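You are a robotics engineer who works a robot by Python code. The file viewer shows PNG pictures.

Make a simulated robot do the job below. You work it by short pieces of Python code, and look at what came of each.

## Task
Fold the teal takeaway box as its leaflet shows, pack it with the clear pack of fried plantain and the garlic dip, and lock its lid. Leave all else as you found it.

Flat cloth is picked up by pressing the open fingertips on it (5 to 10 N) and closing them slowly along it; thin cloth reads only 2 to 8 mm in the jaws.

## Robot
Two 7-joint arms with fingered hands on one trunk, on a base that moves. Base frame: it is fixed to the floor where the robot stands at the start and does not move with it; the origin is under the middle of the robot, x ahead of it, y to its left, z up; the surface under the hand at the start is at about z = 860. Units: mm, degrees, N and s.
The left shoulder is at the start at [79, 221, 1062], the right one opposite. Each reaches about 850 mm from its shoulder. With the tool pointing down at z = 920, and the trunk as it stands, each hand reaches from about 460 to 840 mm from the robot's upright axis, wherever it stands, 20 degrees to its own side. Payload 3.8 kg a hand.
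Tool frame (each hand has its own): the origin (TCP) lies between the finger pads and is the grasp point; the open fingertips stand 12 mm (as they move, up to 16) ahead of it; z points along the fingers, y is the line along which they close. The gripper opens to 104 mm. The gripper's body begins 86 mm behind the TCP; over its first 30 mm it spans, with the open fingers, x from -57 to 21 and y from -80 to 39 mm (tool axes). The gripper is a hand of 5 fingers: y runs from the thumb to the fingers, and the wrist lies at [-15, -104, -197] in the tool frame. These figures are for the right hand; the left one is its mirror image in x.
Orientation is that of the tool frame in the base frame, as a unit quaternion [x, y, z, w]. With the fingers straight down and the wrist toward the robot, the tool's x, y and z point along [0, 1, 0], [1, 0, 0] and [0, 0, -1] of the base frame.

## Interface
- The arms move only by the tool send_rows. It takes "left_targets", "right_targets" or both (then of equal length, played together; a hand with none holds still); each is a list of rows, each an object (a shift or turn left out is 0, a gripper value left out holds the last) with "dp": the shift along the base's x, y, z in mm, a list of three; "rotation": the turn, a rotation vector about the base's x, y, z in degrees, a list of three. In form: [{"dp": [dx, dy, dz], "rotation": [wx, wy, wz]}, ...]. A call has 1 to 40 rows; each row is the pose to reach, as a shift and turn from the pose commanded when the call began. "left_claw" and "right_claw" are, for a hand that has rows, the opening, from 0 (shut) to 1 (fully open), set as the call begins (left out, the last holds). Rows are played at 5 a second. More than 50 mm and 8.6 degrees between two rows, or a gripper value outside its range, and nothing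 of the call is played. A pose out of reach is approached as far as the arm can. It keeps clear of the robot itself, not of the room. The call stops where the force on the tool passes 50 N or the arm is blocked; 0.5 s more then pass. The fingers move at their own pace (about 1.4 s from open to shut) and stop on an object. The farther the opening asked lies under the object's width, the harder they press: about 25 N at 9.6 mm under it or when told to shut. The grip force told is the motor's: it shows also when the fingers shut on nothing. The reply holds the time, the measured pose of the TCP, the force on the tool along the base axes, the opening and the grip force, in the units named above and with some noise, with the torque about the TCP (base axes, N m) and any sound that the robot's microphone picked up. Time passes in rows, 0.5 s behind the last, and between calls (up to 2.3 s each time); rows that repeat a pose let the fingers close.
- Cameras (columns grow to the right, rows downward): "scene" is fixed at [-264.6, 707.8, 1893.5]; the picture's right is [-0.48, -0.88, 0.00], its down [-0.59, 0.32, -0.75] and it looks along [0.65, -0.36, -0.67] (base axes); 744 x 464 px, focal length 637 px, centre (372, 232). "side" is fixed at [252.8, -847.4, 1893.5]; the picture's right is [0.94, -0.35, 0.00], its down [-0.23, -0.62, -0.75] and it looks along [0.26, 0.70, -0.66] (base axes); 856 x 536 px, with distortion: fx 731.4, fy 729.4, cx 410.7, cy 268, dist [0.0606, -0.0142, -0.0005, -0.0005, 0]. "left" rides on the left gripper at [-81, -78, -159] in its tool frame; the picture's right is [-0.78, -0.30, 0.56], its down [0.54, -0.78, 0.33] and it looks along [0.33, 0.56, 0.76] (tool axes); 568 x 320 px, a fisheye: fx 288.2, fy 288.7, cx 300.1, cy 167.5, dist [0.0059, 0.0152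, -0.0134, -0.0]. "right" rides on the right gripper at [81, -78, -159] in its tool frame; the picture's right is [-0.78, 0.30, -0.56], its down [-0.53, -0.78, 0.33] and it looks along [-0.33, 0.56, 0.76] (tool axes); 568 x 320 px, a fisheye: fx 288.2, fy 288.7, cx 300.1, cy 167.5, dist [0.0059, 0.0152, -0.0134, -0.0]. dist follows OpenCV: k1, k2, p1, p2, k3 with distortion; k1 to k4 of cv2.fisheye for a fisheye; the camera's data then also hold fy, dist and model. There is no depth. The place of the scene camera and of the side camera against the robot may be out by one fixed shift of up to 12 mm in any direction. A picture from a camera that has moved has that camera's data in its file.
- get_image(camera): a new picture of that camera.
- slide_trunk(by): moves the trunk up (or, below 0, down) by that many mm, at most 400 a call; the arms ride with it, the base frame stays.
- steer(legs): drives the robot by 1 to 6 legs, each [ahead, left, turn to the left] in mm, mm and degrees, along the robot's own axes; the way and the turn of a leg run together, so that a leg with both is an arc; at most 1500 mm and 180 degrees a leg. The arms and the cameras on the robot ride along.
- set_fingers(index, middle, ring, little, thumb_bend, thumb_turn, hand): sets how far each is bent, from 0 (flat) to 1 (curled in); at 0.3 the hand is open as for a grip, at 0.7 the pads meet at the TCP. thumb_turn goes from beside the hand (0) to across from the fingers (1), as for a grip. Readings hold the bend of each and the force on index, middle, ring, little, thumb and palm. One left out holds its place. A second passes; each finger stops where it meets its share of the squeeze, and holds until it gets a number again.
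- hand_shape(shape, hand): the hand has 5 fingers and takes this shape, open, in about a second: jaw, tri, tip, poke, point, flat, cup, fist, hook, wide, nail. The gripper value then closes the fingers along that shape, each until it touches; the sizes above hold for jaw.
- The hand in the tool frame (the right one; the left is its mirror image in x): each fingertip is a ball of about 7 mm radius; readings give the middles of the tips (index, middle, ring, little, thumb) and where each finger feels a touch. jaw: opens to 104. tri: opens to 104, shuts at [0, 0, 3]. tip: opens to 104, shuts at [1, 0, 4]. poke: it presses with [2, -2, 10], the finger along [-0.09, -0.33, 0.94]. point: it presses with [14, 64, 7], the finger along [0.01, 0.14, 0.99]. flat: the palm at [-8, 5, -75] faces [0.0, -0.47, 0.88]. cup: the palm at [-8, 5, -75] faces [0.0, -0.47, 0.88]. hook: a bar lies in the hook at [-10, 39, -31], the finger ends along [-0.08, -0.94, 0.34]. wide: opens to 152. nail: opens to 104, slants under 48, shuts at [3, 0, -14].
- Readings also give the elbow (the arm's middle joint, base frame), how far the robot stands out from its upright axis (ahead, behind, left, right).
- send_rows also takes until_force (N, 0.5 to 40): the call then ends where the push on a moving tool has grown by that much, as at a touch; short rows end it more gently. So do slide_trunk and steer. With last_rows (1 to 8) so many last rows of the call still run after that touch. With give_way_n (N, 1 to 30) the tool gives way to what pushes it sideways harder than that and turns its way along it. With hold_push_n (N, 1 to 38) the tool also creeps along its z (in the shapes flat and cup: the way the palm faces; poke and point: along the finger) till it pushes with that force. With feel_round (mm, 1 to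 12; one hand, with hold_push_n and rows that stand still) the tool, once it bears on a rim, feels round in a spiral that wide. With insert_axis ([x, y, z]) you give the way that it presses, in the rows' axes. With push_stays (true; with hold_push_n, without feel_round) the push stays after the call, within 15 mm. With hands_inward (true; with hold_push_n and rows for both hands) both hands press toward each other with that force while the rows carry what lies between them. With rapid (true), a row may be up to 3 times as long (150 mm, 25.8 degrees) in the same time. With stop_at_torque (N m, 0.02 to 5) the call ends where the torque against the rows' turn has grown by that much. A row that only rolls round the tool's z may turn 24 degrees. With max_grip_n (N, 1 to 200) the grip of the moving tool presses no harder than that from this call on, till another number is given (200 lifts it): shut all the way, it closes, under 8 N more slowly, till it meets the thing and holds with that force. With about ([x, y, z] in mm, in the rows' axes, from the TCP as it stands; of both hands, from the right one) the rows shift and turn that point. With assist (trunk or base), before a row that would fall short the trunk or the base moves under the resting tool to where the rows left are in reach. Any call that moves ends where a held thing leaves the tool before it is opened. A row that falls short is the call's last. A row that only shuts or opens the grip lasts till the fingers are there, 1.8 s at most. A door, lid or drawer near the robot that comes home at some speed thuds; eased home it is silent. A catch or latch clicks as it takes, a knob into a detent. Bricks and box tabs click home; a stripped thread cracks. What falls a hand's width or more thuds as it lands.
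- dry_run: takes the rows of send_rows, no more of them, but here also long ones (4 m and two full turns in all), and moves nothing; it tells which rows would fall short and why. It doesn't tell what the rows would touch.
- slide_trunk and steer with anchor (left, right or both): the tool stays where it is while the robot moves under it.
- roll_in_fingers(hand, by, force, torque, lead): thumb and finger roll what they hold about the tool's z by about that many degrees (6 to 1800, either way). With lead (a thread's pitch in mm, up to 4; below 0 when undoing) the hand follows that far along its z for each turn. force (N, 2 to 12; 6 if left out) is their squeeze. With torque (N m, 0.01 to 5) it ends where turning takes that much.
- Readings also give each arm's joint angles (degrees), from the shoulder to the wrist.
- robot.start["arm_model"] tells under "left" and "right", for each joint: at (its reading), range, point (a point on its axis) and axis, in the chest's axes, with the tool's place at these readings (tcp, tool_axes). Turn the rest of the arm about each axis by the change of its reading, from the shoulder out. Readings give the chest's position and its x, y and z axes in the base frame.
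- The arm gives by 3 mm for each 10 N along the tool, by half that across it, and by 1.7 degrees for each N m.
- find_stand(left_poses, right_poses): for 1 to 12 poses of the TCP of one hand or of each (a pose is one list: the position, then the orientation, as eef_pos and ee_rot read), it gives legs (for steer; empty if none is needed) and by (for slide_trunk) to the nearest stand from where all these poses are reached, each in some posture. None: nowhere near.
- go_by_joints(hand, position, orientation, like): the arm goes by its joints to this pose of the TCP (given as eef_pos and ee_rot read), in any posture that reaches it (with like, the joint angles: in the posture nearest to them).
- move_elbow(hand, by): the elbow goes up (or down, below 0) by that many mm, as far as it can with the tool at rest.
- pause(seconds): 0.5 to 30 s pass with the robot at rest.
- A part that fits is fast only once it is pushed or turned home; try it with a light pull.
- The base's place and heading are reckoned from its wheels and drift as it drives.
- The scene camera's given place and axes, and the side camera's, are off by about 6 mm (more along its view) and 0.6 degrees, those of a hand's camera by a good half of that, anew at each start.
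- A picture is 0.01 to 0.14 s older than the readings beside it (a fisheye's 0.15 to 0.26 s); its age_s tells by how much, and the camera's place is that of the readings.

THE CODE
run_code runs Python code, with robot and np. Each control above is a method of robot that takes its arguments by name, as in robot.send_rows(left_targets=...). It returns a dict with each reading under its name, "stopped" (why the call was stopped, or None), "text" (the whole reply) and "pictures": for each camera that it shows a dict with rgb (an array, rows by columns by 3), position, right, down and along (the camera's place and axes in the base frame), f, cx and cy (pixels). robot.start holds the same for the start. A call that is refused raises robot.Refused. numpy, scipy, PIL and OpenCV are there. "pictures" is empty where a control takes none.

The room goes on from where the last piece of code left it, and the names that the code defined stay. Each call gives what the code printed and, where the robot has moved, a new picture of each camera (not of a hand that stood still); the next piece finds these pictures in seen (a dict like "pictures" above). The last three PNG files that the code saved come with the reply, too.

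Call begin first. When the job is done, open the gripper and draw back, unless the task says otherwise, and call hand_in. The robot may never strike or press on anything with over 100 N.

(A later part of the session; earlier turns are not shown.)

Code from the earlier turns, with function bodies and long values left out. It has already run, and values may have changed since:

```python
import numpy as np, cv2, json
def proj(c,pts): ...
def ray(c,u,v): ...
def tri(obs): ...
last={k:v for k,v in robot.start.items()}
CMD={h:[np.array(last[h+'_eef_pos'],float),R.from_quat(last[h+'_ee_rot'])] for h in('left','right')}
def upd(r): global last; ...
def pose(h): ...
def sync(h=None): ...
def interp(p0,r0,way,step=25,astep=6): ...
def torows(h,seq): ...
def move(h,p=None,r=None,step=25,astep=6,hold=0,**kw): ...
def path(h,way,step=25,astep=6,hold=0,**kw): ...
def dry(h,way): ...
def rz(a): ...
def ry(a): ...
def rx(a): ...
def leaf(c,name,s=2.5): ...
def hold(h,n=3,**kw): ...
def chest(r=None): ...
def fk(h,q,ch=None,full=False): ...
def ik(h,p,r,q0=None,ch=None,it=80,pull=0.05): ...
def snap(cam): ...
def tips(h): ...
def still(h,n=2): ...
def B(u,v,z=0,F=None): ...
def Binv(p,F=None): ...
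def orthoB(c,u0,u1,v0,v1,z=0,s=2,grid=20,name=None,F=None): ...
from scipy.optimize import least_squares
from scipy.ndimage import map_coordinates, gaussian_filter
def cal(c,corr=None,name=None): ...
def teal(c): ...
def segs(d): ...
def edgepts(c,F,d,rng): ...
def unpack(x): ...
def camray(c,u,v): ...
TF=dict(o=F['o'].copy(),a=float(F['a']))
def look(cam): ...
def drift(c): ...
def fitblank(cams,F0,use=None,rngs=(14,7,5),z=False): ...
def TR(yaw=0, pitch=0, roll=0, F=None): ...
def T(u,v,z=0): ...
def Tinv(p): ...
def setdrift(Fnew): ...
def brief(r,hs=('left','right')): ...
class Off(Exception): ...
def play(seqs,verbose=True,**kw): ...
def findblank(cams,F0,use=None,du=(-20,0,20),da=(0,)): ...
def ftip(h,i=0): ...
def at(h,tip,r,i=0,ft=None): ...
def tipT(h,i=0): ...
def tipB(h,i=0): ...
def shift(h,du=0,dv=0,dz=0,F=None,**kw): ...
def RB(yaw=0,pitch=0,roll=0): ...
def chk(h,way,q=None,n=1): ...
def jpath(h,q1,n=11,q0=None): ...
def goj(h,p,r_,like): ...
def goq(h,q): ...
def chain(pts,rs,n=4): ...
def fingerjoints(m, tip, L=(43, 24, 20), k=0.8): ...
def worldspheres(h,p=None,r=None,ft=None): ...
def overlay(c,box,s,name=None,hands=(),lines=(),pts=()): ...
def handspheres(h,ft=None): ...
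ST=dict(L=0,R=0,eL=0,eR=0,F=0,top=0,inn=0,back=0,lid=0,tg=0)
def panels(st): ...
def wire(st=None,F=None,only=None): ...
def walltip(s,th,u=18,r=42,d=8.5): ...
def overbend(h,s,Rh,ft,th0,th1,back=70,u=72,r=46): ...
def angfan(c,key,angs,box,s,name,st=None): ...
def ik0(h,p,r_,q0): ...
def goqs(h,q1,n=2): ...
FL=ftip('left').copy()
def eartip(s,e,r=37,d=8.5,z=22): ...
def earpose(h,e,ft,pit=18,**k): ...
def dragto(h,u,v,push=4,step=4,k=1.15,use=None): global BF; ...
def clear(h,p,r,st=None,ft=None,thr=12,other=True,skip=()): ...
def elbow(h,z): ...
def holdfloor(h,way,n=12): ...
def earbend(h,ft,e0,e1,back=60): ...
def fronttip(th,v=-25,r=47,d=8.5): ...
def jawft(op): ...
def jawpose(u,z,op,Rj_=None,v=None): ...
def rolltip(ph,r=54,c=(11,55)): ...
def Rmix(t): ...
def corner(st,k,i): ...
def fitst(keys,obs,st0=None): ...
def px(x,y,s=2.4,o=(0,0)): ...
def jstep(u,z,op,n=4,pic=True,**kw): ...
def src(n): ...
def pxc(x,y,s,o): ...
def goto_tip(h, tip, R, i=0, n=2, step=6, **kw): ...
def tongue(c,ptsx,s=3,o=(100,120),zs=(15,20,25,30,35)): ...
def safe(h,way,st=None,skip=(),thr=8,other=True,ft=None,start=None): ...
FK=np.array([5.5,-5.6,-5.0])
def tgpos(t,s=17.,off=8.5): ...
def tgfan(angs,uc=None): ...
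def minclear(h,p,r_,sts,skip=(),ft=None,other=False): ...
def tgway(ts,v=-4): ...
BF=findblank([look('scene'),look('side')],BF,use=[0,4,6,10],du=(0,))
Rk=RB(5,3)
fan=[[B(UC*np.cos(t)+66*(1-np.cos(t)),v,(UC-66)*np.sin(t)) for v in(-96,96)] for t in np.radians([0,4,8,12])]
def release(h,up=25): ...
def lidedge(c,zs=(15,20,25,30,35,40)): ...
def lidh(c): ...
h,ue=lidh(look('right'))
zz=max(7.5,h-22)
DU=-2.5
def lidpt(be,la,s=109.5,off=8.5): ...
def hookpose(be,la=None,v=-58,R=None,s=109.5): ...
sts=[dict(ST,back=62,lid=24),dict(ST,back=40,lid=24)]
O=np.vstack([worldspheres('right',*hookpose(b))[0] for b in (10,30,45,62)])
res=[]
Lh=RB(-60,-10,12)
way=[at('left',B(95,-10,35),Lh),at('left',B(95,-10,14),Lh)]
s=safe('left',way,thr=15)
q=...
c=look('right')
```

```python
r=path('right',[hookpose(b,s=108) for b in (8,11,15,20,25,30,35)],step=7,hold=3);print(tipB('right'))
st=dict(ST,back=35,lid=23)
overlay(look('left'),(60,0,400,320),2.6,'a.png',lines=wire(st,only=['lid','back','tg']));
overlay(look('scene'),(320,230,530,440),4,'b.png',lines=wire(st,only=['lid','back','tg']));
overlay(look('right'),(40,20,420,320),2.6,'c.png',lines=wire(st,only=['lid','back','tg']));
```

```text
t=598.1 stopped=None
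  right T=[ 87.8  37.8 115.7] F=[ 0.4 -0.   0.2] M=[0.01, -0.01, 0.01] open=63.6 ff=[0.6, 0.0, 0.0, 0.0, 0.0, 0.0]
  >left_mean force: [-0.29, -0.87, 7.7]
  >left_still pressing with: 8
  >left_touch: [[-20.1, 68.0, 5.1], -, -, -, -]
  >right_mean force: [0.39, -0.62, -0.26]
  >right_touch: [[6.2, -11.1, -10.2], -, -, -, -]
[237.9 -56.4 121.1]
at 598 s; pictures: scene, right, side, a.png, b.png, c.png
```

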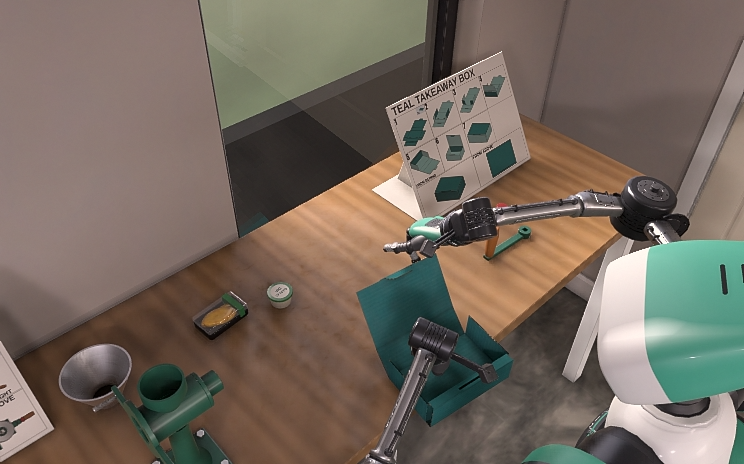

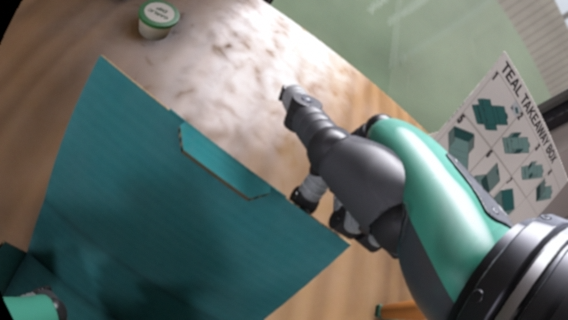

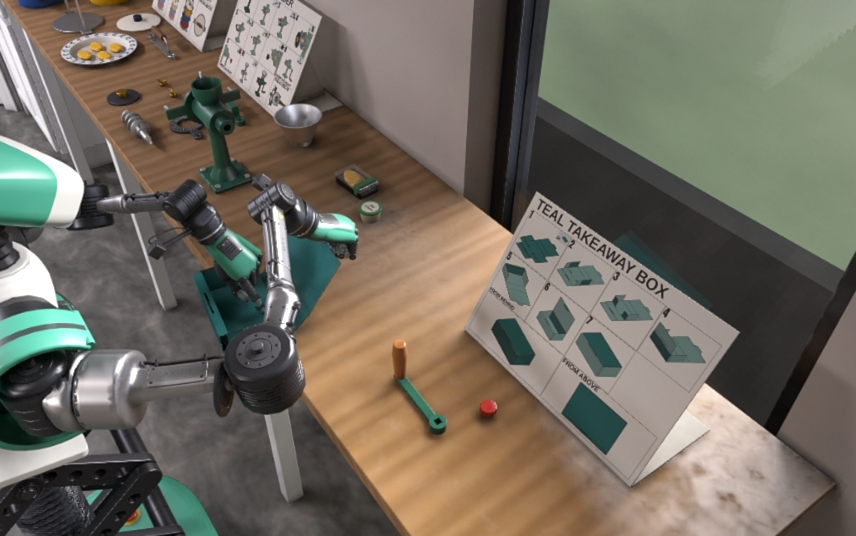

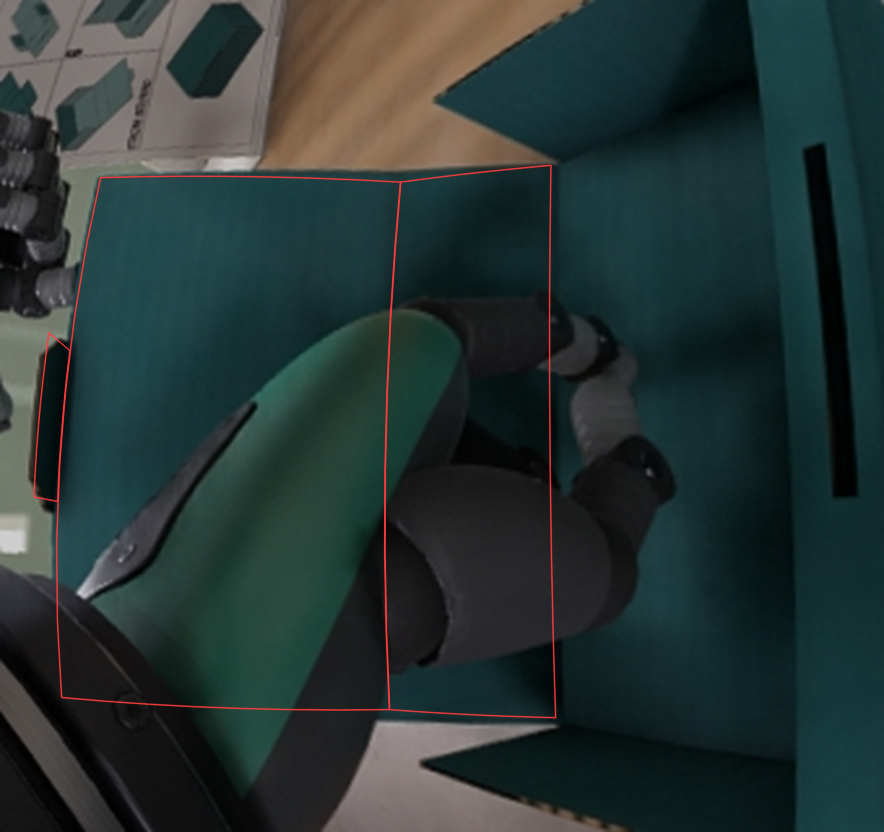

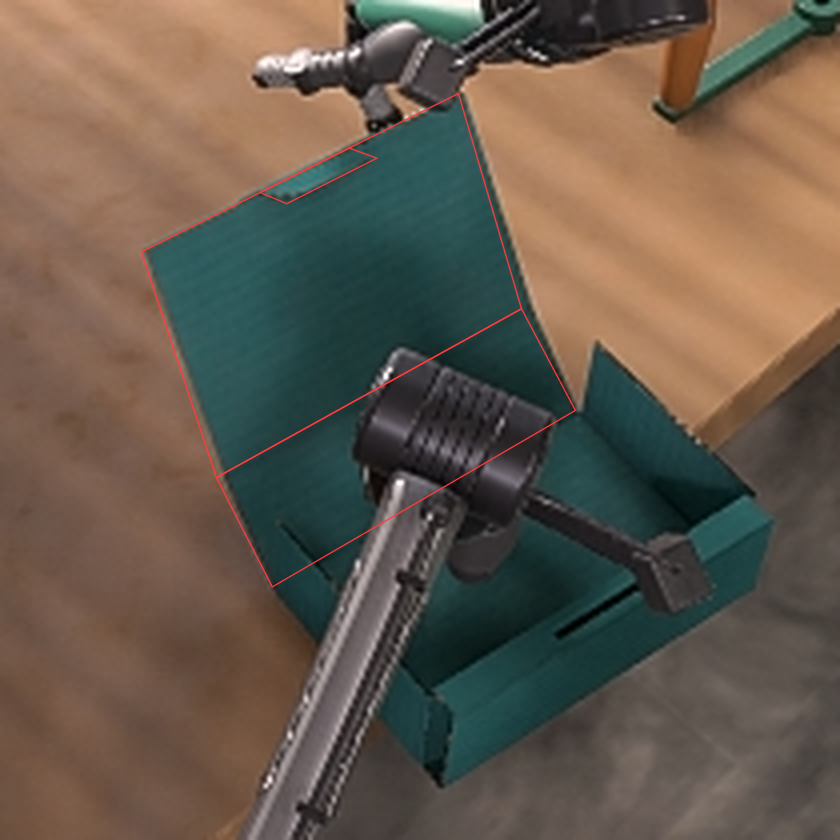

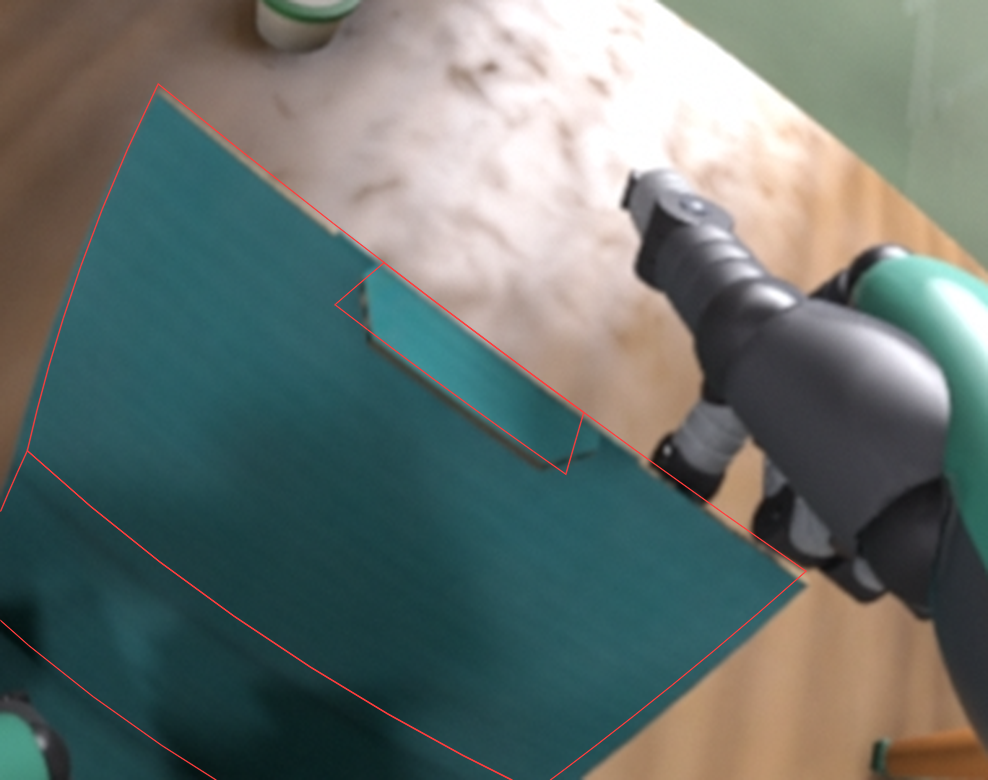

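```python
for be in (62,66,70,75): print(be,clear('left',*pose('left'),st=dict(ST,back=be,lid=24),thr=25,other=worldspheres('right',*hookpose(be))[0],skip=('floor','TABLE')))
r=path('right',[hookpose(b,22,s=108) for b in (42,48,54,60,67)],step=7,hold=3);print(tipB('right'))
st=dict(ST,back=67,lid=22)
overlay(look('scene'),(320,230,530,440),4,'a.png',lines=wire(st,only=['lid','back','tg']));
overlay(look('right'),(40,20,420,320),2.6,'b.png',lines=wire(st,only=['lid','back','tg']));
```

```text
62 []
66 ['lid:palm60 23']
70 ['lid:palm60 16']
75 ['back:little4 22', 'lid:palm60 6']
t=602.4 stopped=None
  right T=[  9.   46.8 157.1] F=[ 1.4 -0.8 -0.9] M=[-0.02, 0.0, -0.02] open=63.3 ff=[0.4, 0.1, 0.0, 0.1, 0.0, 0.1]
  >left_mean force: [-0.53, -1.11, 8.28]
  >left_still pressing with: 8
  >left_touch: [[-18.2, 67.7, 4.9], -, -, -, -]
  >right_mean force: [0.61, 0.18, -0.07]
  >right_touch: [[5.0, -11.6, -6.1], -, -, -, -]
[160.2 -58.2 162.6]
at 602 s; pictures: scene, right, side, a.png, b.png
```

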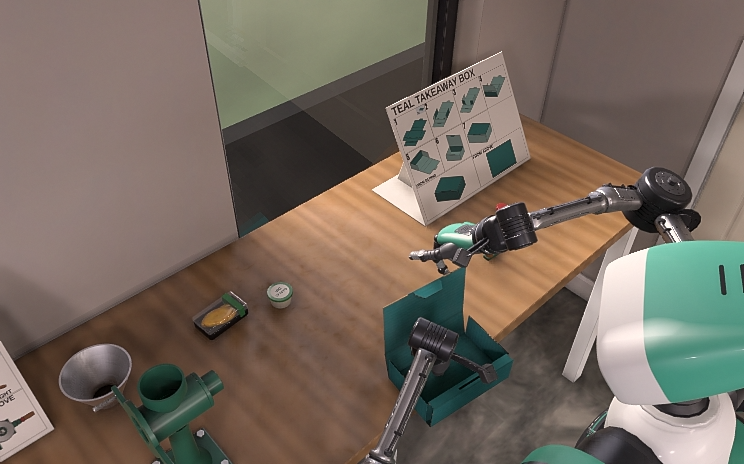

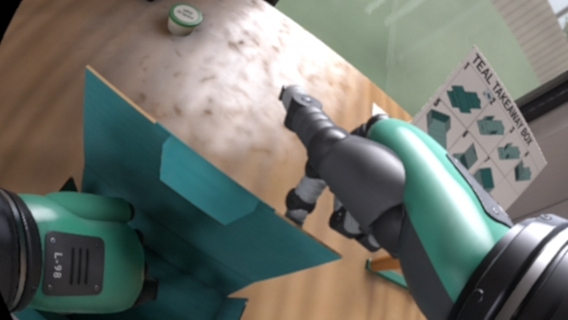

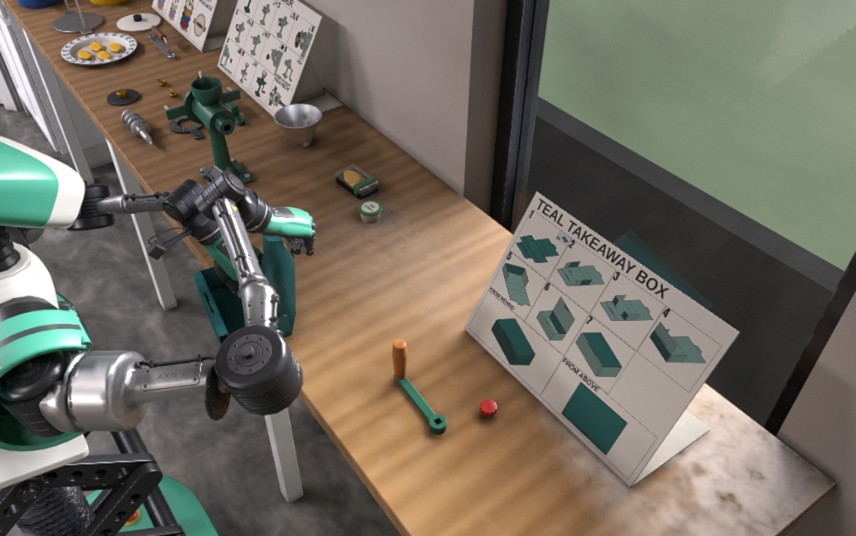

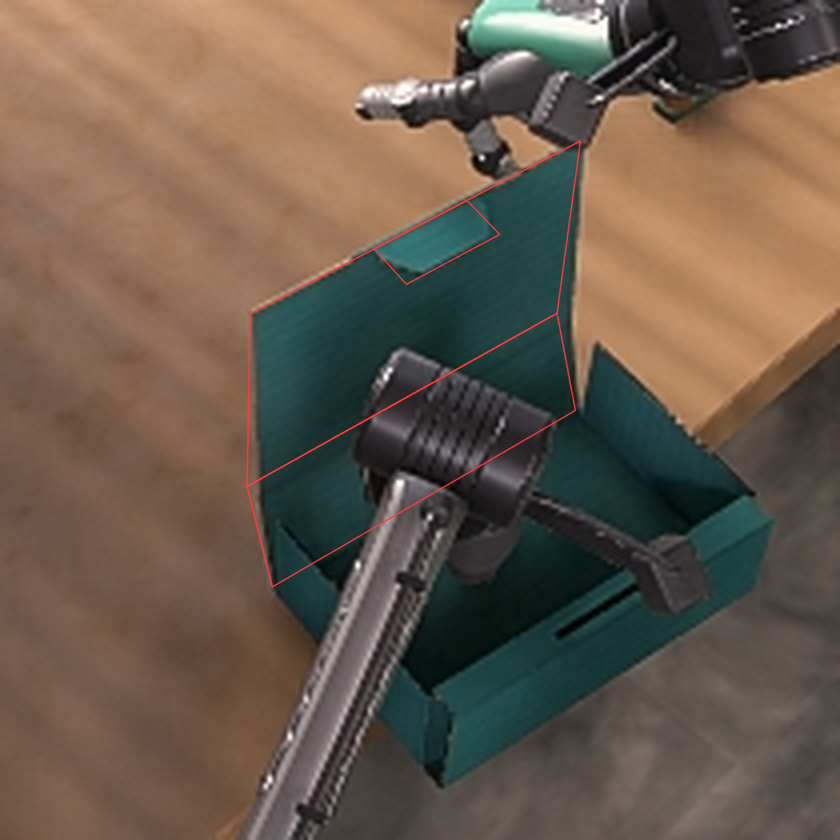

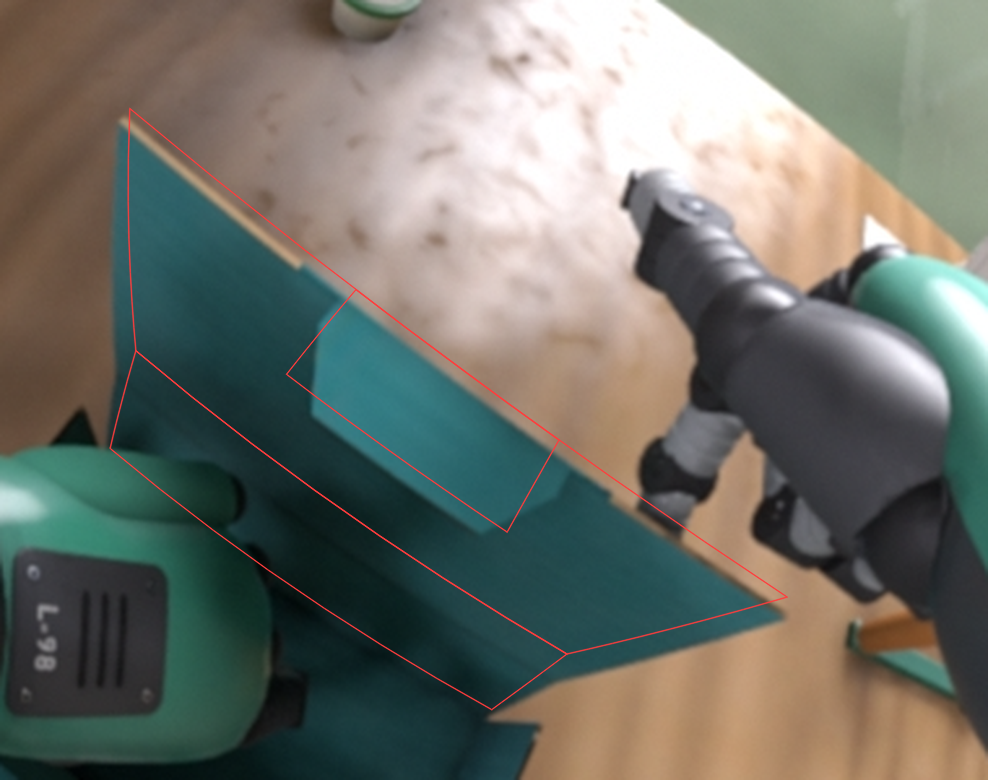

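```python
way=[hookpose(b,l,s=108) for b,l in ((66,12),(58,9),(50,6),(42,3),(35,0),(28,0),(22,0))]
r=path('right',way,step=8,hold=3);print(tipB('right'))
overlay(look('right'),(40,20,420,320),2.6,'b.png',lines=wire(dict(ST,back=35,lid=0),only=['lid','back','tg']));
overlay(look('scene'),(320,230,530,440),4,'a.png',lines=wire(dict(ST,back=35,lid=0),only=['lid','back','tg']));
```

```text
t=608.2 stopped=None
  right T=[132.4  30.   50.2] F=[ 0.  -0.3 -0.3] M=[0.02, -0.01, -0.02] open=63.3 ff=[0.0, 0.0, 0.0, 0.0, 0.0, 0.0]
  >left_mean force: [-0.47, -0.8, 8.84]
  >left_still pressing with: 8
  >left_touch: [[-18.9, 68.0, 5.3], -, -, -, -]
  >right_mean force: [0.05, 0.18, -0.16]
[285.1 -57.5  54.5]
at 608 s; pictures: scene, right, side, b.png, a.png
```

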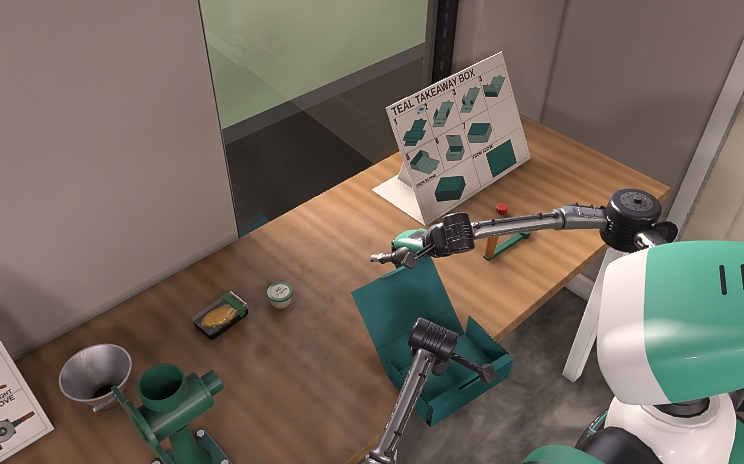

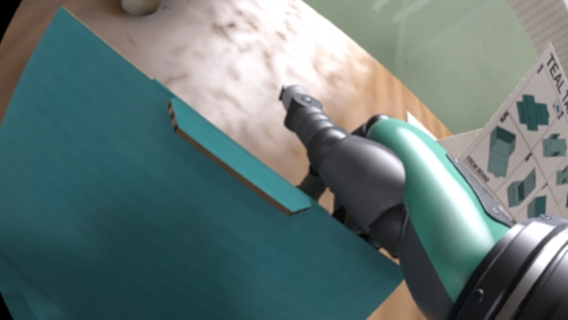

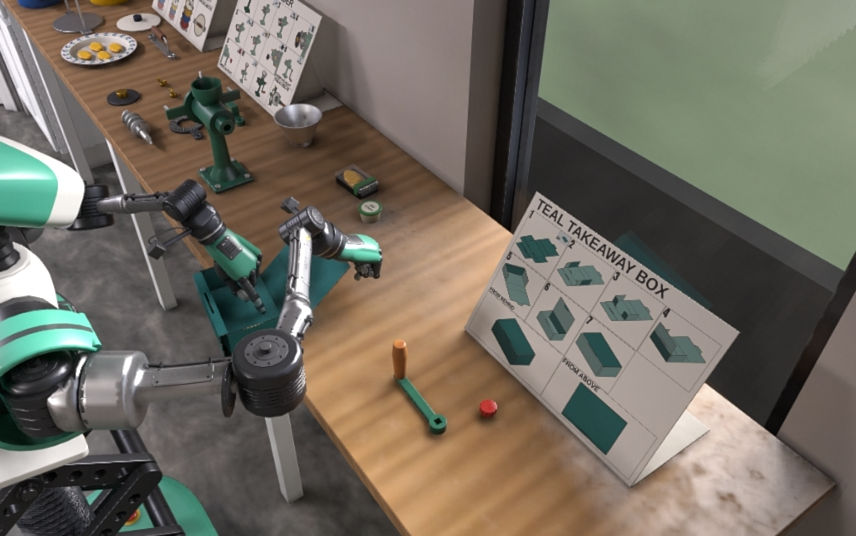

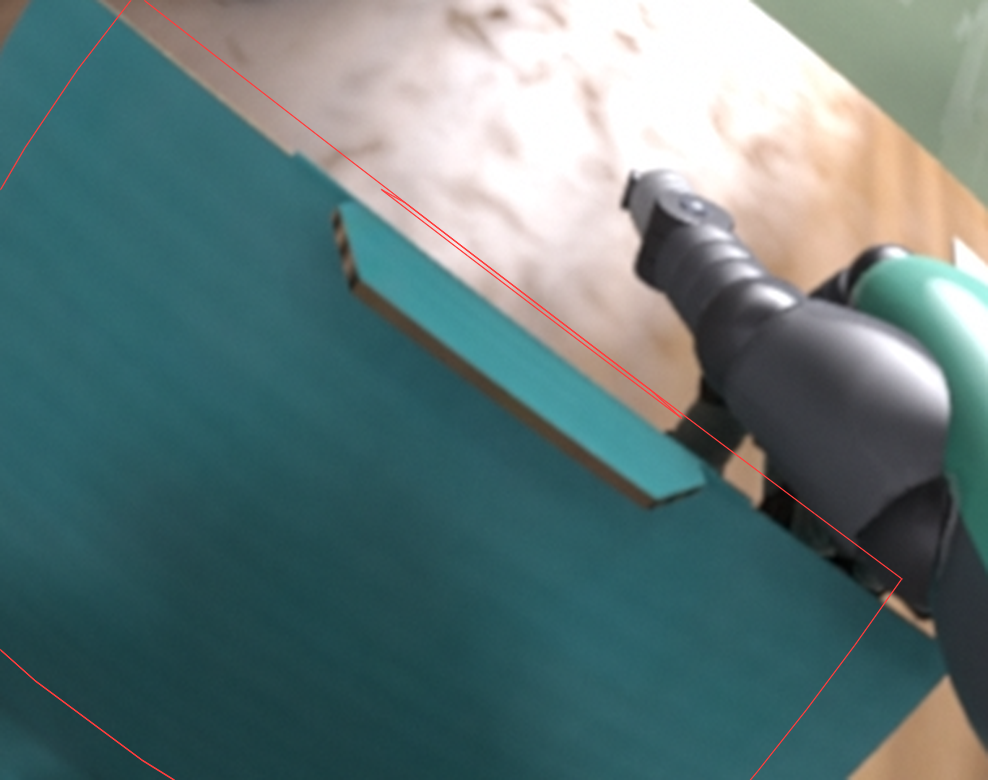

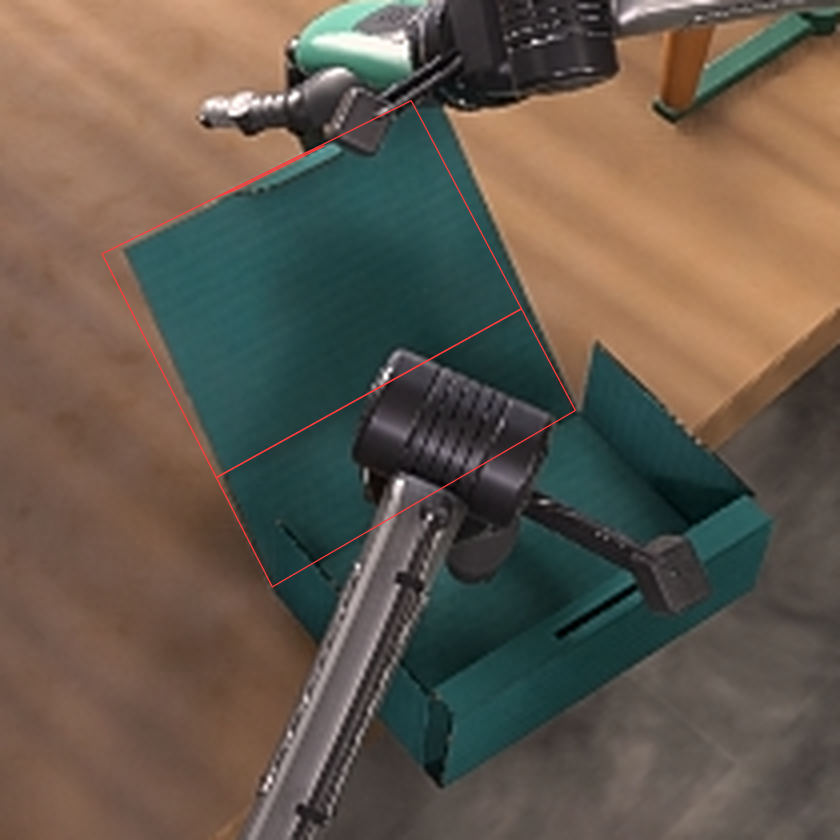

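```python
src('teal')
ST.update(back=42,lid=0)
way=[at('right',B(318,-58,50),Rk,ft=FK),at('right',B(325,-70,110),Rk,ft=FK),at('right',B(320,-110,190),Rk,ft=FK),at('right',B(200,-190,190),RB(15,5),ft=FK)]
print(safe('right',way,thr=20))
r=path('right',way,step=20,hold=2,verbose=False);sync('right')
def polys(st,F):
    out={}
    for k,(o,a,b) in panels(st).items():
        if k in('eL','eR'):continue
        if k=='tg':
            n=b/np.linalg.norm(b);m=o+b/2
            q=[m-30*n,m-30*n+a*0.3,m-20*n+a,m+20*n+a,m+30*n+a*0.3,m+30*n]
        else:q=[o,o+a,o+a+b,o+b]
        out[k]=F['o']+rz(F['a']).apply(np.array(q))
    return out
def samples(st,F,n=7):
    P=[];D=[];K=[]
    for k,q in polys(st,F).items():
        for i in range(len(q)):
            a,b=q[i],q[(i+1)%len(q)]
            for t in np.linspace(.1,.9,n if k!='tg' else 2):P.append(a+(b-a)*t);D.append(b-a);K.append(k)
    D=np.array(D);return np.array(P),D/np.linalg.norm(D,axis=1)[:,None],K
def silobs(c,st,F,rngmm):
    Tl=teal(c);H,W=Tl.shape;M=np.zeros((H*2,W*2),np.uint8)
    for k,q in polys(st,F).items():
        qq=np.concatenate([np.linspace(q[i],q[(i+1)%len(q)],10) for i in range(len(q))])
        uv=proj(c,qq)
        if np.abs(uv).max()<4000: cv2.fillPoly(M,[np.round((uv*2+.5)*8).astype(np.int32)],1,shift=3)
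    P,D,K=samples(st,F);uv=proj(c,P);t=proj(c,P+D)-uv;t/=np.linalg.norm(t,axis=1)[:,None];N=np.c_[-t[:,1],t[:,0]];out=[]
    for i in range(len(P)):
        sc=c['f']/np.linalg.norm(P[i]-c['position']);rg=max(3,rngmm*sc);n=N[i]
        if min(uv[i])<rg+3 or uv[i,0]>W-rg-4 or uv[i,1]>H-rg-4:continue
        m=[M[int((uv[i,1]+s*n[1])*2+1),int((uv[i,0]+s*n[0])*2+1)] for s in(-2,2)]
        if m[0]==m[1]:continue
        if m[1]:n=-n
        ss=np.arange(-rg,rg+.01,.25);pp=uv[i]+ss[:,None]*n
        pr=map_coordinates(Tl,[pp[:,1],pp[:,0]],order=1);i0,o0=pr[:4].mean(),pr[-4:].mean()
        if i0<10 or o0>-3:continue
        mm=(i0+o0)/2;j=np.where((pr[:-1]>=mm)&(pr[1:]<mm))[0]
        if len(j)!=1:continue
        j=j[0];f=(pr[j]-mm)/(pr[j]-pr[j+1]);out.append((i,*(pp[j]*(1-f)+pp[j+1]*f),*n,sc))
    return np.array(out).reshape(-1,6)
def fitbox(cams,F0,st0,keys=('back','lid'),rngs=(16,10,6,5),fixF=False,vb=True):
    F=dict(o=F0['o'].copy(),a=F0['a']);st=dict(st0)
    for rg in rngs:
        O=[(c,silobs(c,st,F,rg)) for c in cams]
        def mk(x):
            return (F0 if fixF else dict(o=np.array([x[0],x[1],F0['o'][2]]),a=float(x[2]))),dict(st,**dict(zip(keys,map(float,x[3:]))))
        x0=np.array([F['o'][0],F['o'][1],F['a']]+[st[k] for k in keys])
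        def res(x,det=False):
            F_,s_=mk(x);P,_,_=samples(s_,F_);out=[]
            for c,o in O:
                if len(o): out.append((((o[:,1:3]-proj(c,P[o[:,0].astype(int)]))*o[:,3:5]).sum(1))/o[:,5]-0.5)
            return out if det else np.concatenate(out+[0.02*(x-x0)])
        x=least_squares(res,x0,loss='soft_l1').x;F,st=mk(x)
    if vb:print('box T',Tinv(F['o'])[:2],round(F['a']-TF['a'],2),{k:round(st[k],1) for k in keys},[(len(r_),round(float(np.sqrt((r_**2).mean())),2)) for r_ in res(x,True)])
    return F,st
F1,st1=fitbox([look('scene'),look('side')],BF,ST);print(Tinv(BF['o']),BF['a']-TF['a'])
ST.update(st1)
```

```text
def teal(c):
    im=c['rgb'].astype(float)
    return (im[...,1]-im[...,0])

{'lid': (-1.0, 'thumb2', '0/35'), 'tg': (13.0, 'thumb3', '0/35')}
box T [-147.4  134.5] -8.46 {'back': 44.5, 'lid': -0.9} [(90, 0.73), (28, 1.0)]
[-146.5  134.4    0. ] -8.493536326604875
at 613 s; pictures: scene, right, left, side
```

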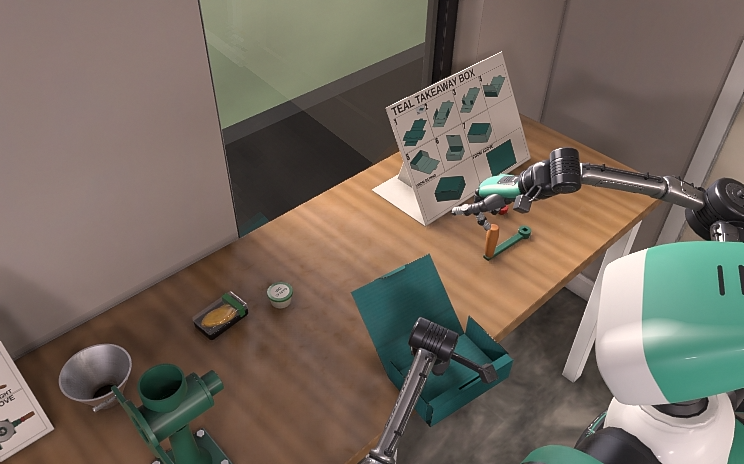

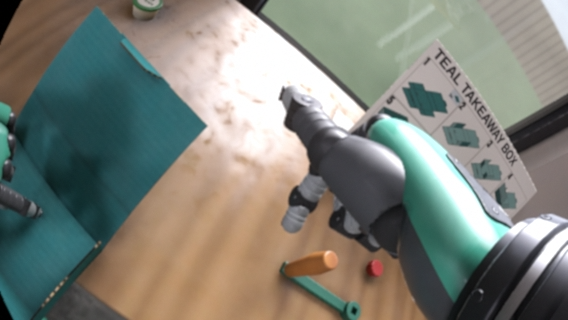

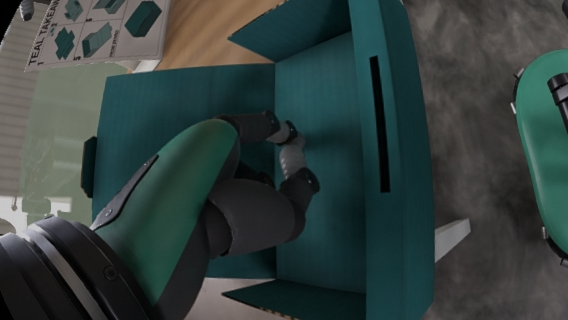

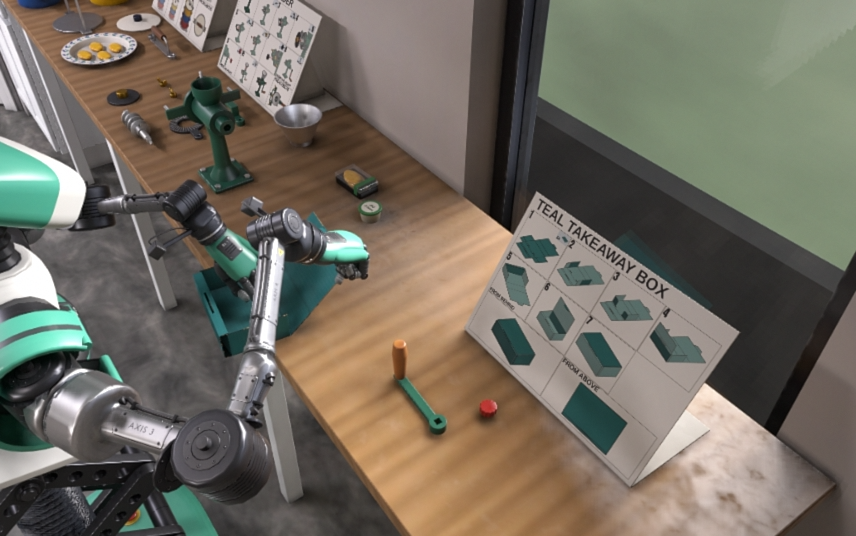

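```python
BF=F1
def dragb(du,dv,push=4,tw=0):
    global BF
    sync('left');t0=tips('left')[0];p0,r0=CMD['left']
    d=rz(TF['a']).apply([du,dv,0]);r1=rz(tw)*r0
    p1=t0+d+rz(tw).apply(p0-t0)
    r=move('left',p1,r1,step=4,hold_push_n=push)
    t1=tips('left')[0]
    BF,st=fitbox([look('scene'),look('side')],dict(o=BF['o']+0.9*(t1-t0)*[1,1,0],a=BF['a']),ST,rngs=(22,16,10,6,5))
    print('tip',tipB('left'),clear('left',*pose('left'),thr=15));return st
hold('left',5,hold_push_n=4,verbose=False)
st=dragb(55,-10,tw=4)
st=dragb(55,-12,tw=4)
```

```text
t=617.6 stopped=None
  left T=[-12.8 160.8  21.1] F=[-1.3  1.8  1.9] M=[-0.12, -0.06, -0.04] open=0.0 ff=[1.7, 0.1, 0.1, 0.1, 0.0, 0.1]
  >left_touch: [[-16.1, 70.2, 4.7], -, -, -, -]
box T [-119.3  123.1] -6.99 {'back': 42.8, 'lid': -2.1} [(95, 0.9), (43, 0.74)]
tip [122.6 -11.6   7.9] ['floor:index12 1', 'back:index12 4', 'TABLE:index12 3']
t=620.9 stopped=None
  left T=[ 37.2 146.9  20.7] F=[-1.9  1.2  3.6] M=[-0.2, -0.09, -0.06] open=0.0 ff=[4.3, 0.0, 0.1, 0.0, 0.0, 0.1]
  >left_touch: [[-14.6, 69.1, 5.3], -, -, -, -]
box T [-66.9 105.6] -3.33 {'back': 41.5, 'lid': -2.3} [(94, 0.87), (63, 0.71)]
tip [122.4 -11.2   7. ] ['floor:index12 0', 'back:index12 3', 'TABLE:index12 2']
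at 621 s; pictures: scene, left, side
```

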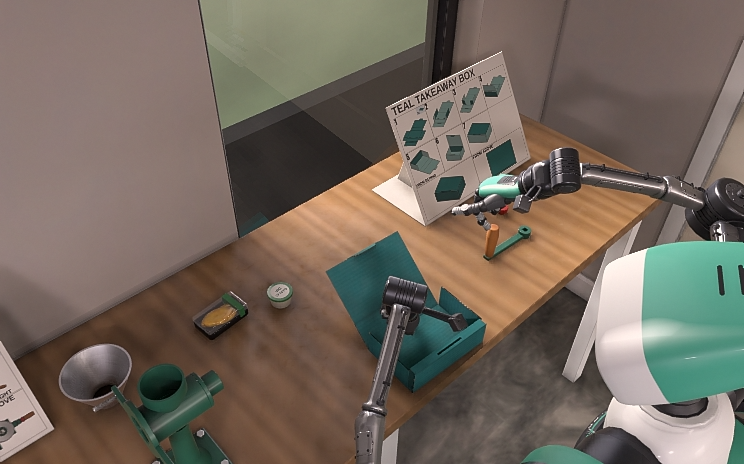

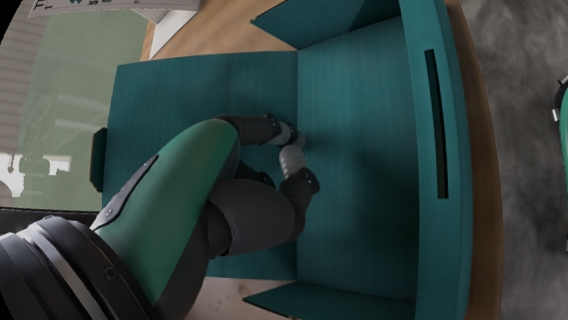

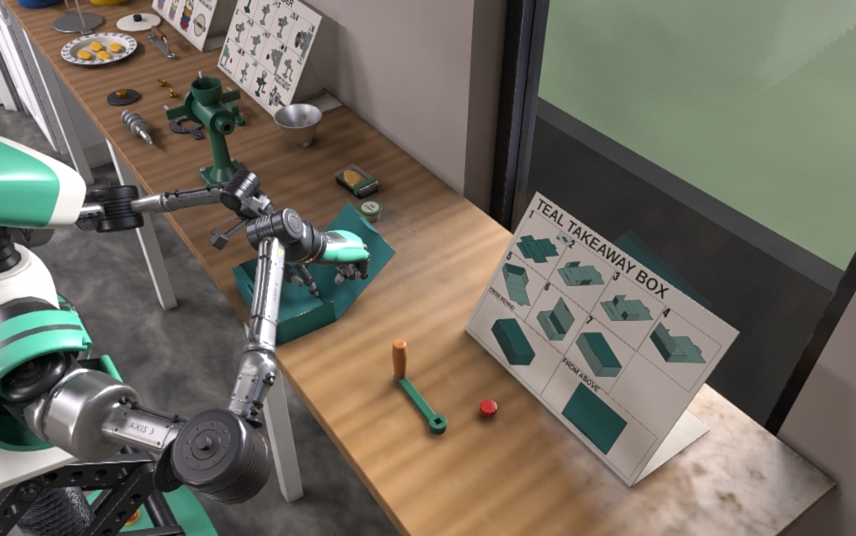

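```python
st=dragb(30,-4,tw=2)
sync('left');r=shift('left',du=-6,dz=10,step=3,verbose=False);r=shift('left',du=-25,dz=12,step=8,hold=2,verbose=False);sync('left')
BF,st=fitbox([look('scene'),look('side')],BF,ST);ST.update(st)
sts=[dict(ST,back=92,lid=18),dict(ST,back=80,lid=14)]
O=np.vstack([worldspheres('right',*hookpose(b,15))[0] for b in (60,75,93)])
res=[]
for u,z in ((50,6),(65,6),(80,6),(12,63)):
  for v in ((-30,-10,10) if z==6 else (55,75)):
    for yaw in (-20,-40,-60,-80):
      for pitch in (-10,0,10):
        for roll in (0,12,24):
            p,r_=at('left',B(u,v,z),RB(yaw,pitch,roll),ft=FL)
            m=minclear('left',p,r_,sts,skip=('floor','TABLE') if z==6 else ('top','F','inn','eL'),other=O)
            res.append((m[0],u,v,yaw,pitch,roll,m[1]))
for u in (50,65,80,12):
    print(sorted([x for x in res if x[1]==u],reverse=True)[:5])
```

```text
t=623.2 stopped=None
  left T=[ 66.2 142.2  20.4] F=[-2.  -1.3  5.5] M=[-0.29, -0.1, -0.13] open=0.0 ff=[5.4, 0.1, 0.0, 0.1, 0.0, 0.0]
  >left_touch: [[-14.4, 67.9, 5.0], -, -, -, -]
box T [-37.8  96.2] -0.62 {'back': 41.5, 'lid': -3.3} [(92, 0.9), (59, 0.61)]
tip [123.9 -11.3   6.3] ['floor:index12 -1', 'back:index12 2', 'TABLE:index12 1']
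box T [-36.8  95.8] -0.33 {'back': 41.6, 'lid': -3.5} [(74, 0.8), (63, 0.68)]
[(4.0, 50, -30, -80, 10, 0, 'inn:thumb8 4'), (2.0, 50, -10, -80, 0, 0, 'lid:palm60 2'), (2.0, 50, -30, -80, 0, 0, 'lid:wrist1 2'), (-1.0, 50, 10, -80, -10, 12, 'inn:thumb8 -1'), (-1.0, 50, -10, -80, -10, 12, 'inn:thumb8 -1')]
[(7.0, 65, -30, -80, 10, 12, 'top:thumb2 7'), (6.0, 65, 10, -80, -10, 24, 'top:thumb6 6'), (6.0, 65, -10, -80, -10, 24, 'top:thumb6 6'), (6.0, 65, -30, -80, -10, 24, 'top:thumb6 6'), (2.0, 65, -10, -80, 0, 12, 'lid:palm60 2')]
[(5.0, 80, -10, -80, 0, 24, 'lid:palm60 5'), (5.0, 80, -30, -80, 0, 24, 'lid:palm60 5'), (4.0, 80, 10, -40, -10, 0, 'L:little8 4'), (4.0, 80, 10, -60, -10, 24, 'top:thumb6 4'), (4.0, 80, -10, -40, -10, 0, 'lid:palm60 4')]
[(36.0, 12, 55, -20, 10, 24, 'L:index12 36'), (36.0, 12, 55, -20, 10, 12, 'L:index12 36'), (36.0, 12, 55, -20, 0, 24, 'L:index12 36'), (36.0, 12, 55, -20, 0, 12, 'L:index12 36'), (36.0, 12, 55, -20, 0, 0, 'L:index12 36')]
at 626 s; pictures: scene, left, side
```

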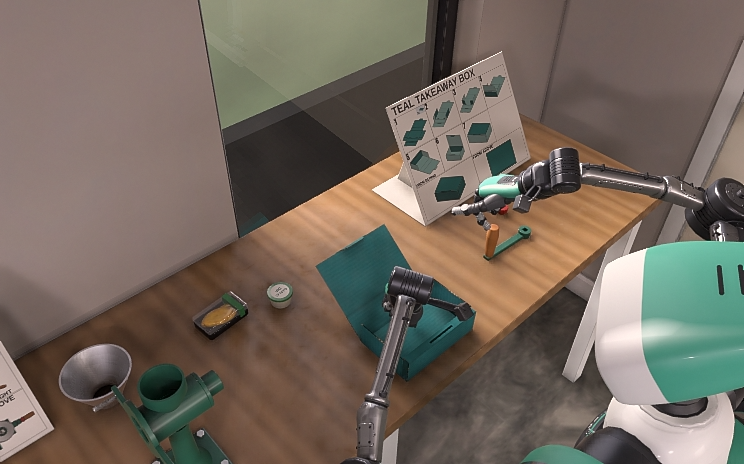

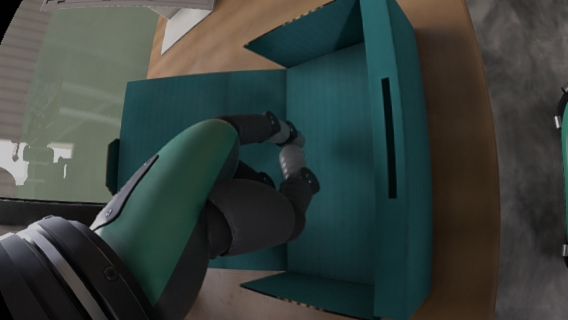

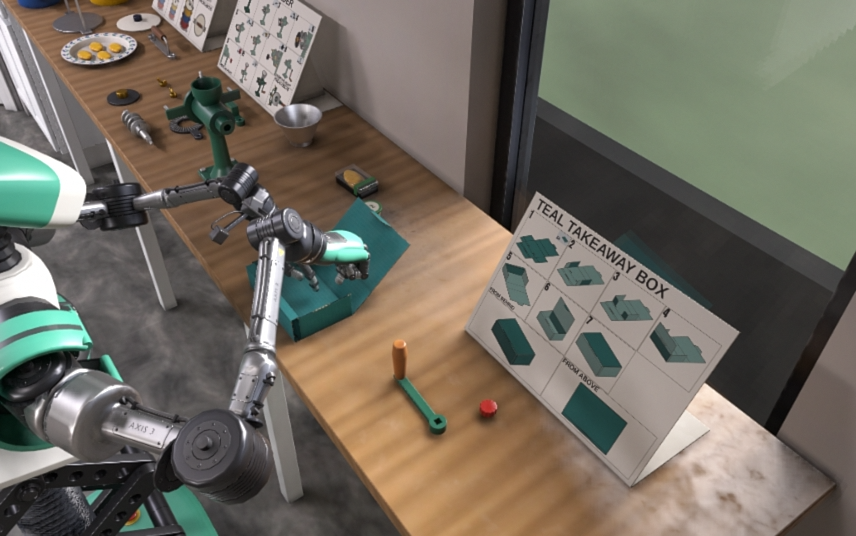

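```python
for x in res:
    if x[1]==12 and x[2]==55 and x[3] in(-60,-80) and x[4]==0: print(x)
Lh=RB(-70,0,6)
p,r_=at('left',B(13,58,63),Lh,ft=FL);print(minclear('left',p,r_,sts,skip=('top','F','inn','eL'),other=O));ik0('left',p,r_,last['left_joint angles'])
p0,r0=CMD['left']
way=[(p0+[0,0,70],r0),at('left',B(13,58,100),Lh,ft=FL),at('left',B(13,58,73),Lh,ft=FL)]
s=safe('left',way,thr=15);print(s);assert all(v[0]>3 for v in s.values())
holdfloor('left',way,n=11)
Rk=RB(5,3)
u0,z0=lidpt(41.6,-3.5,108)
way=[at('right',B(250,-150,200),Rk,ft=FK),at('right',B(u0+50,-75,190),Rk,ft=FK),at('right',B(u0+45,-58,z0-8),Rk,ft=FK),at('right',B(u0+8,-58,z0-6),Rk,ft=FK)]
s=safe('right',way,thr=15);print(s)
q=last['right_joint angles']
for w in way+[hookpose(93,15)]: q=ik0('right',*w,q)
```

```text
(31.0, 12, 55, -60, 0, 0, 'L:middle4 31')
(36.0, 12, 55, -60, 0, 12, 'L:middle4 36')
(36.0, 12, 55, -60, 0, 24, 'L:index12 36')
(21.0, 12, 55, -80, 0, 0, 'lid:palm60 21')
(29.0, 12, 55, -80, 0, 12, 'L:thumb8 29')
(30.0, 12, 55, -80, 0, 24, 'L:thumb8 30')
(32.0, 'L:thumb8 32')
[ 56.5  44.4 -36.4 119.7  74.8 -82.5 -16.2] 0.0 0.0 elbow [-260.4  535.9  108.8]
{'eL': (10.0, 'index12', '20/21'), 'F': (15.0, 'index12', '20/21'), 'top': (11.0, 'index12', '20/21'), 'inn': (11.0, 'index12', '20/21')}
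t=632.3 stopped=None
  left T=[-31.3 215.5  63.1] F=[-0.4  2.7 11.2] M=[-0.65, -0.24, 0.01] open=96.3 ff=[10.5, 0.0, 0.0, 0.1, 0.0, 0.0]
  >left_mean force: [-1.44, 1.88, 8.16]
  >left_still pressing with: 11
  >left_touch: [[-16.8, 66.9, 4.9], -, -, -, -]
  >right_mean force: [0.31, 0.13, -0.05]
hold at [13.9 57.4 64.9]
{'lid': (4.0, 'middle8', '43/44')}
[109.7  32.1 -80.8  63.9  72.2 -70.5  28.7] 0.0 0.0 elbow [-175.3 -230.5  295.7]
[110.9   0.5 -79.6  16.9  74.4 -63.8  13. ] 0.0 0.0 elbow [-147.9  -73.9  306.8]
[101.4   9.2 -84.5  36.6  68.9 -57.5  27.2] 0.0 0.0 elbow [-141.5 -117.8  256.4]
[101.9  20.  -86.6  58.   65.2 -61.2  38.9] 0.0 0.0 elbow [-149.8 -172.1  257.6]
[110.1  42.3 -84.  107.1  65.6 -80.   61.5] 0.0 0.0 elbow [-202.1 -275.1  291.3]
at 632 s; pictures: scene, left, side
```

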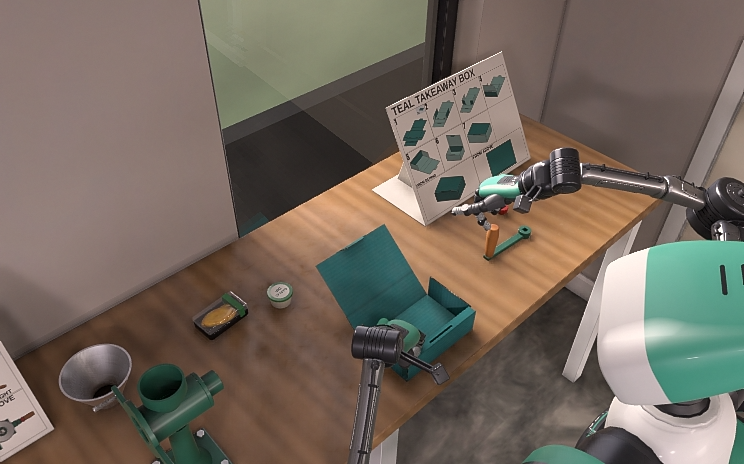

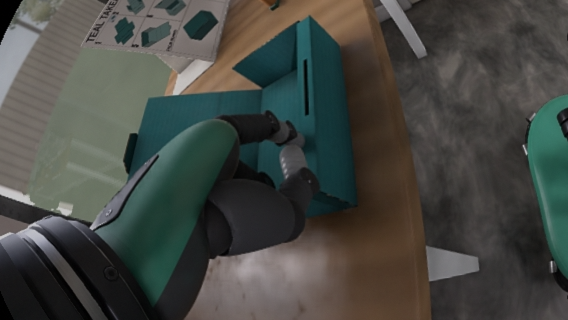

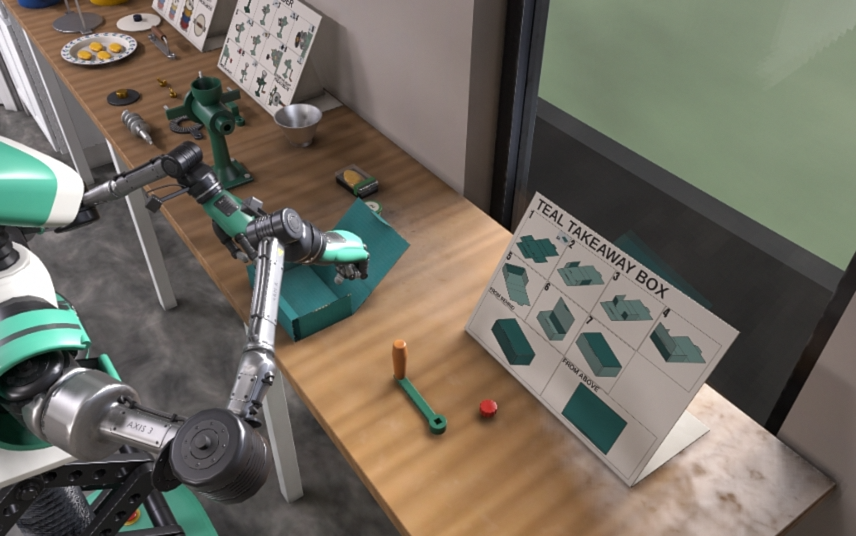

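```python
BF,st=fitbox([look('scene'),look('side')],BF,ST);ST.update(st)
DU=-1.5
u0,z0=lidpt(ST['back'],ST['lid'],108);print(u0,z0)
way=[at('right',B(235,-150,190),Rk,ft=FK),at('right',B(u0+25,-75,160),Rk,ft=FK),at('right',B(u0+26,-58,z0-2),Rk,ft=FK),at('right',B(u0+4,-58,z0-3),Rk,ft=FK)]
s=safe('right',way,thr=15);print(s)
r=path('right',way,step=14,hold=2);print(tipB('right'))
way=[hookpose(b,l,s=107) for b,l in ((46,0),(54,4),(62,8),(70,12),(80,13))]
r=path('right',way,step=7,hold=3);print(tipB('right'))
cs=[look('scene'),look('side')]
F1,st=fitbox(cs,BF,dict(ST,back=80,lid=13))
overlay(cs[0],(300,200,510,410),4,'a.png',lines=wire(st,F1,only=['lid','back','tg','L','R']));
overlay(look('left'),(100,0,420,260),3,'b.png',lines=wire(st,F1,only=['lid','back','tg','R']));
```

```text
box T [-36.7  95.4] -0.28 {'back': 40.7, 'lid': -1.8} [(84, 0.9), (61, 0.66)]
262.3324380888617 99.22508372679741
{'lid': (6.0, 'index12', '37/38')}
t=638.6 stopped=None
  right T=[234.5  31.2  91. ] F=[0.1 0.7 0.1] M=[-0.03, -0.01, -0.02] open=63.3 ff=[0.0, 0.0, 0.0, 0.1, 0.0, 0.0]
  >left_mean force: [-0.39, 0.83, 10.89]
  >left_still pressing with: 11
  >left_touch: [[-17.1, 66.0, 5.3], -, -, -, -]
  >right_mean force: [-0.2, 0.15, 0.31]
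[265.3 -58.3  95.3]
t=644.4 stopped=None
  right T=[110.2  30.4 160.7] F=[ 0.6 -0.5  0. ] M=[0.01, 0.0, -0.01] open=62.9 ff=[0.5, 0.1, 0.0, 0.0, 0.0, 0.0]
  >left_mean force: [-0.1, 0.24, 10.45]
  >left_still pressing with: 11
  >left_touch: [[-17.4, 67.1, 5.3], -, -, -, -]
  >right_mean force: [0.29, 0.07, -0.39]
  >right_touch: [[4.1, -11.4, -5.3], -, -, -, -]
[141.7 -60.6 166.2]
box T [-36.4  94.9] -0.44 {'back': 85.2, 'lid': 5.1} [(64, 0.76), (61, 0.77)]
at 644 s; pictures: scene, right, side, a.png, b.png
```

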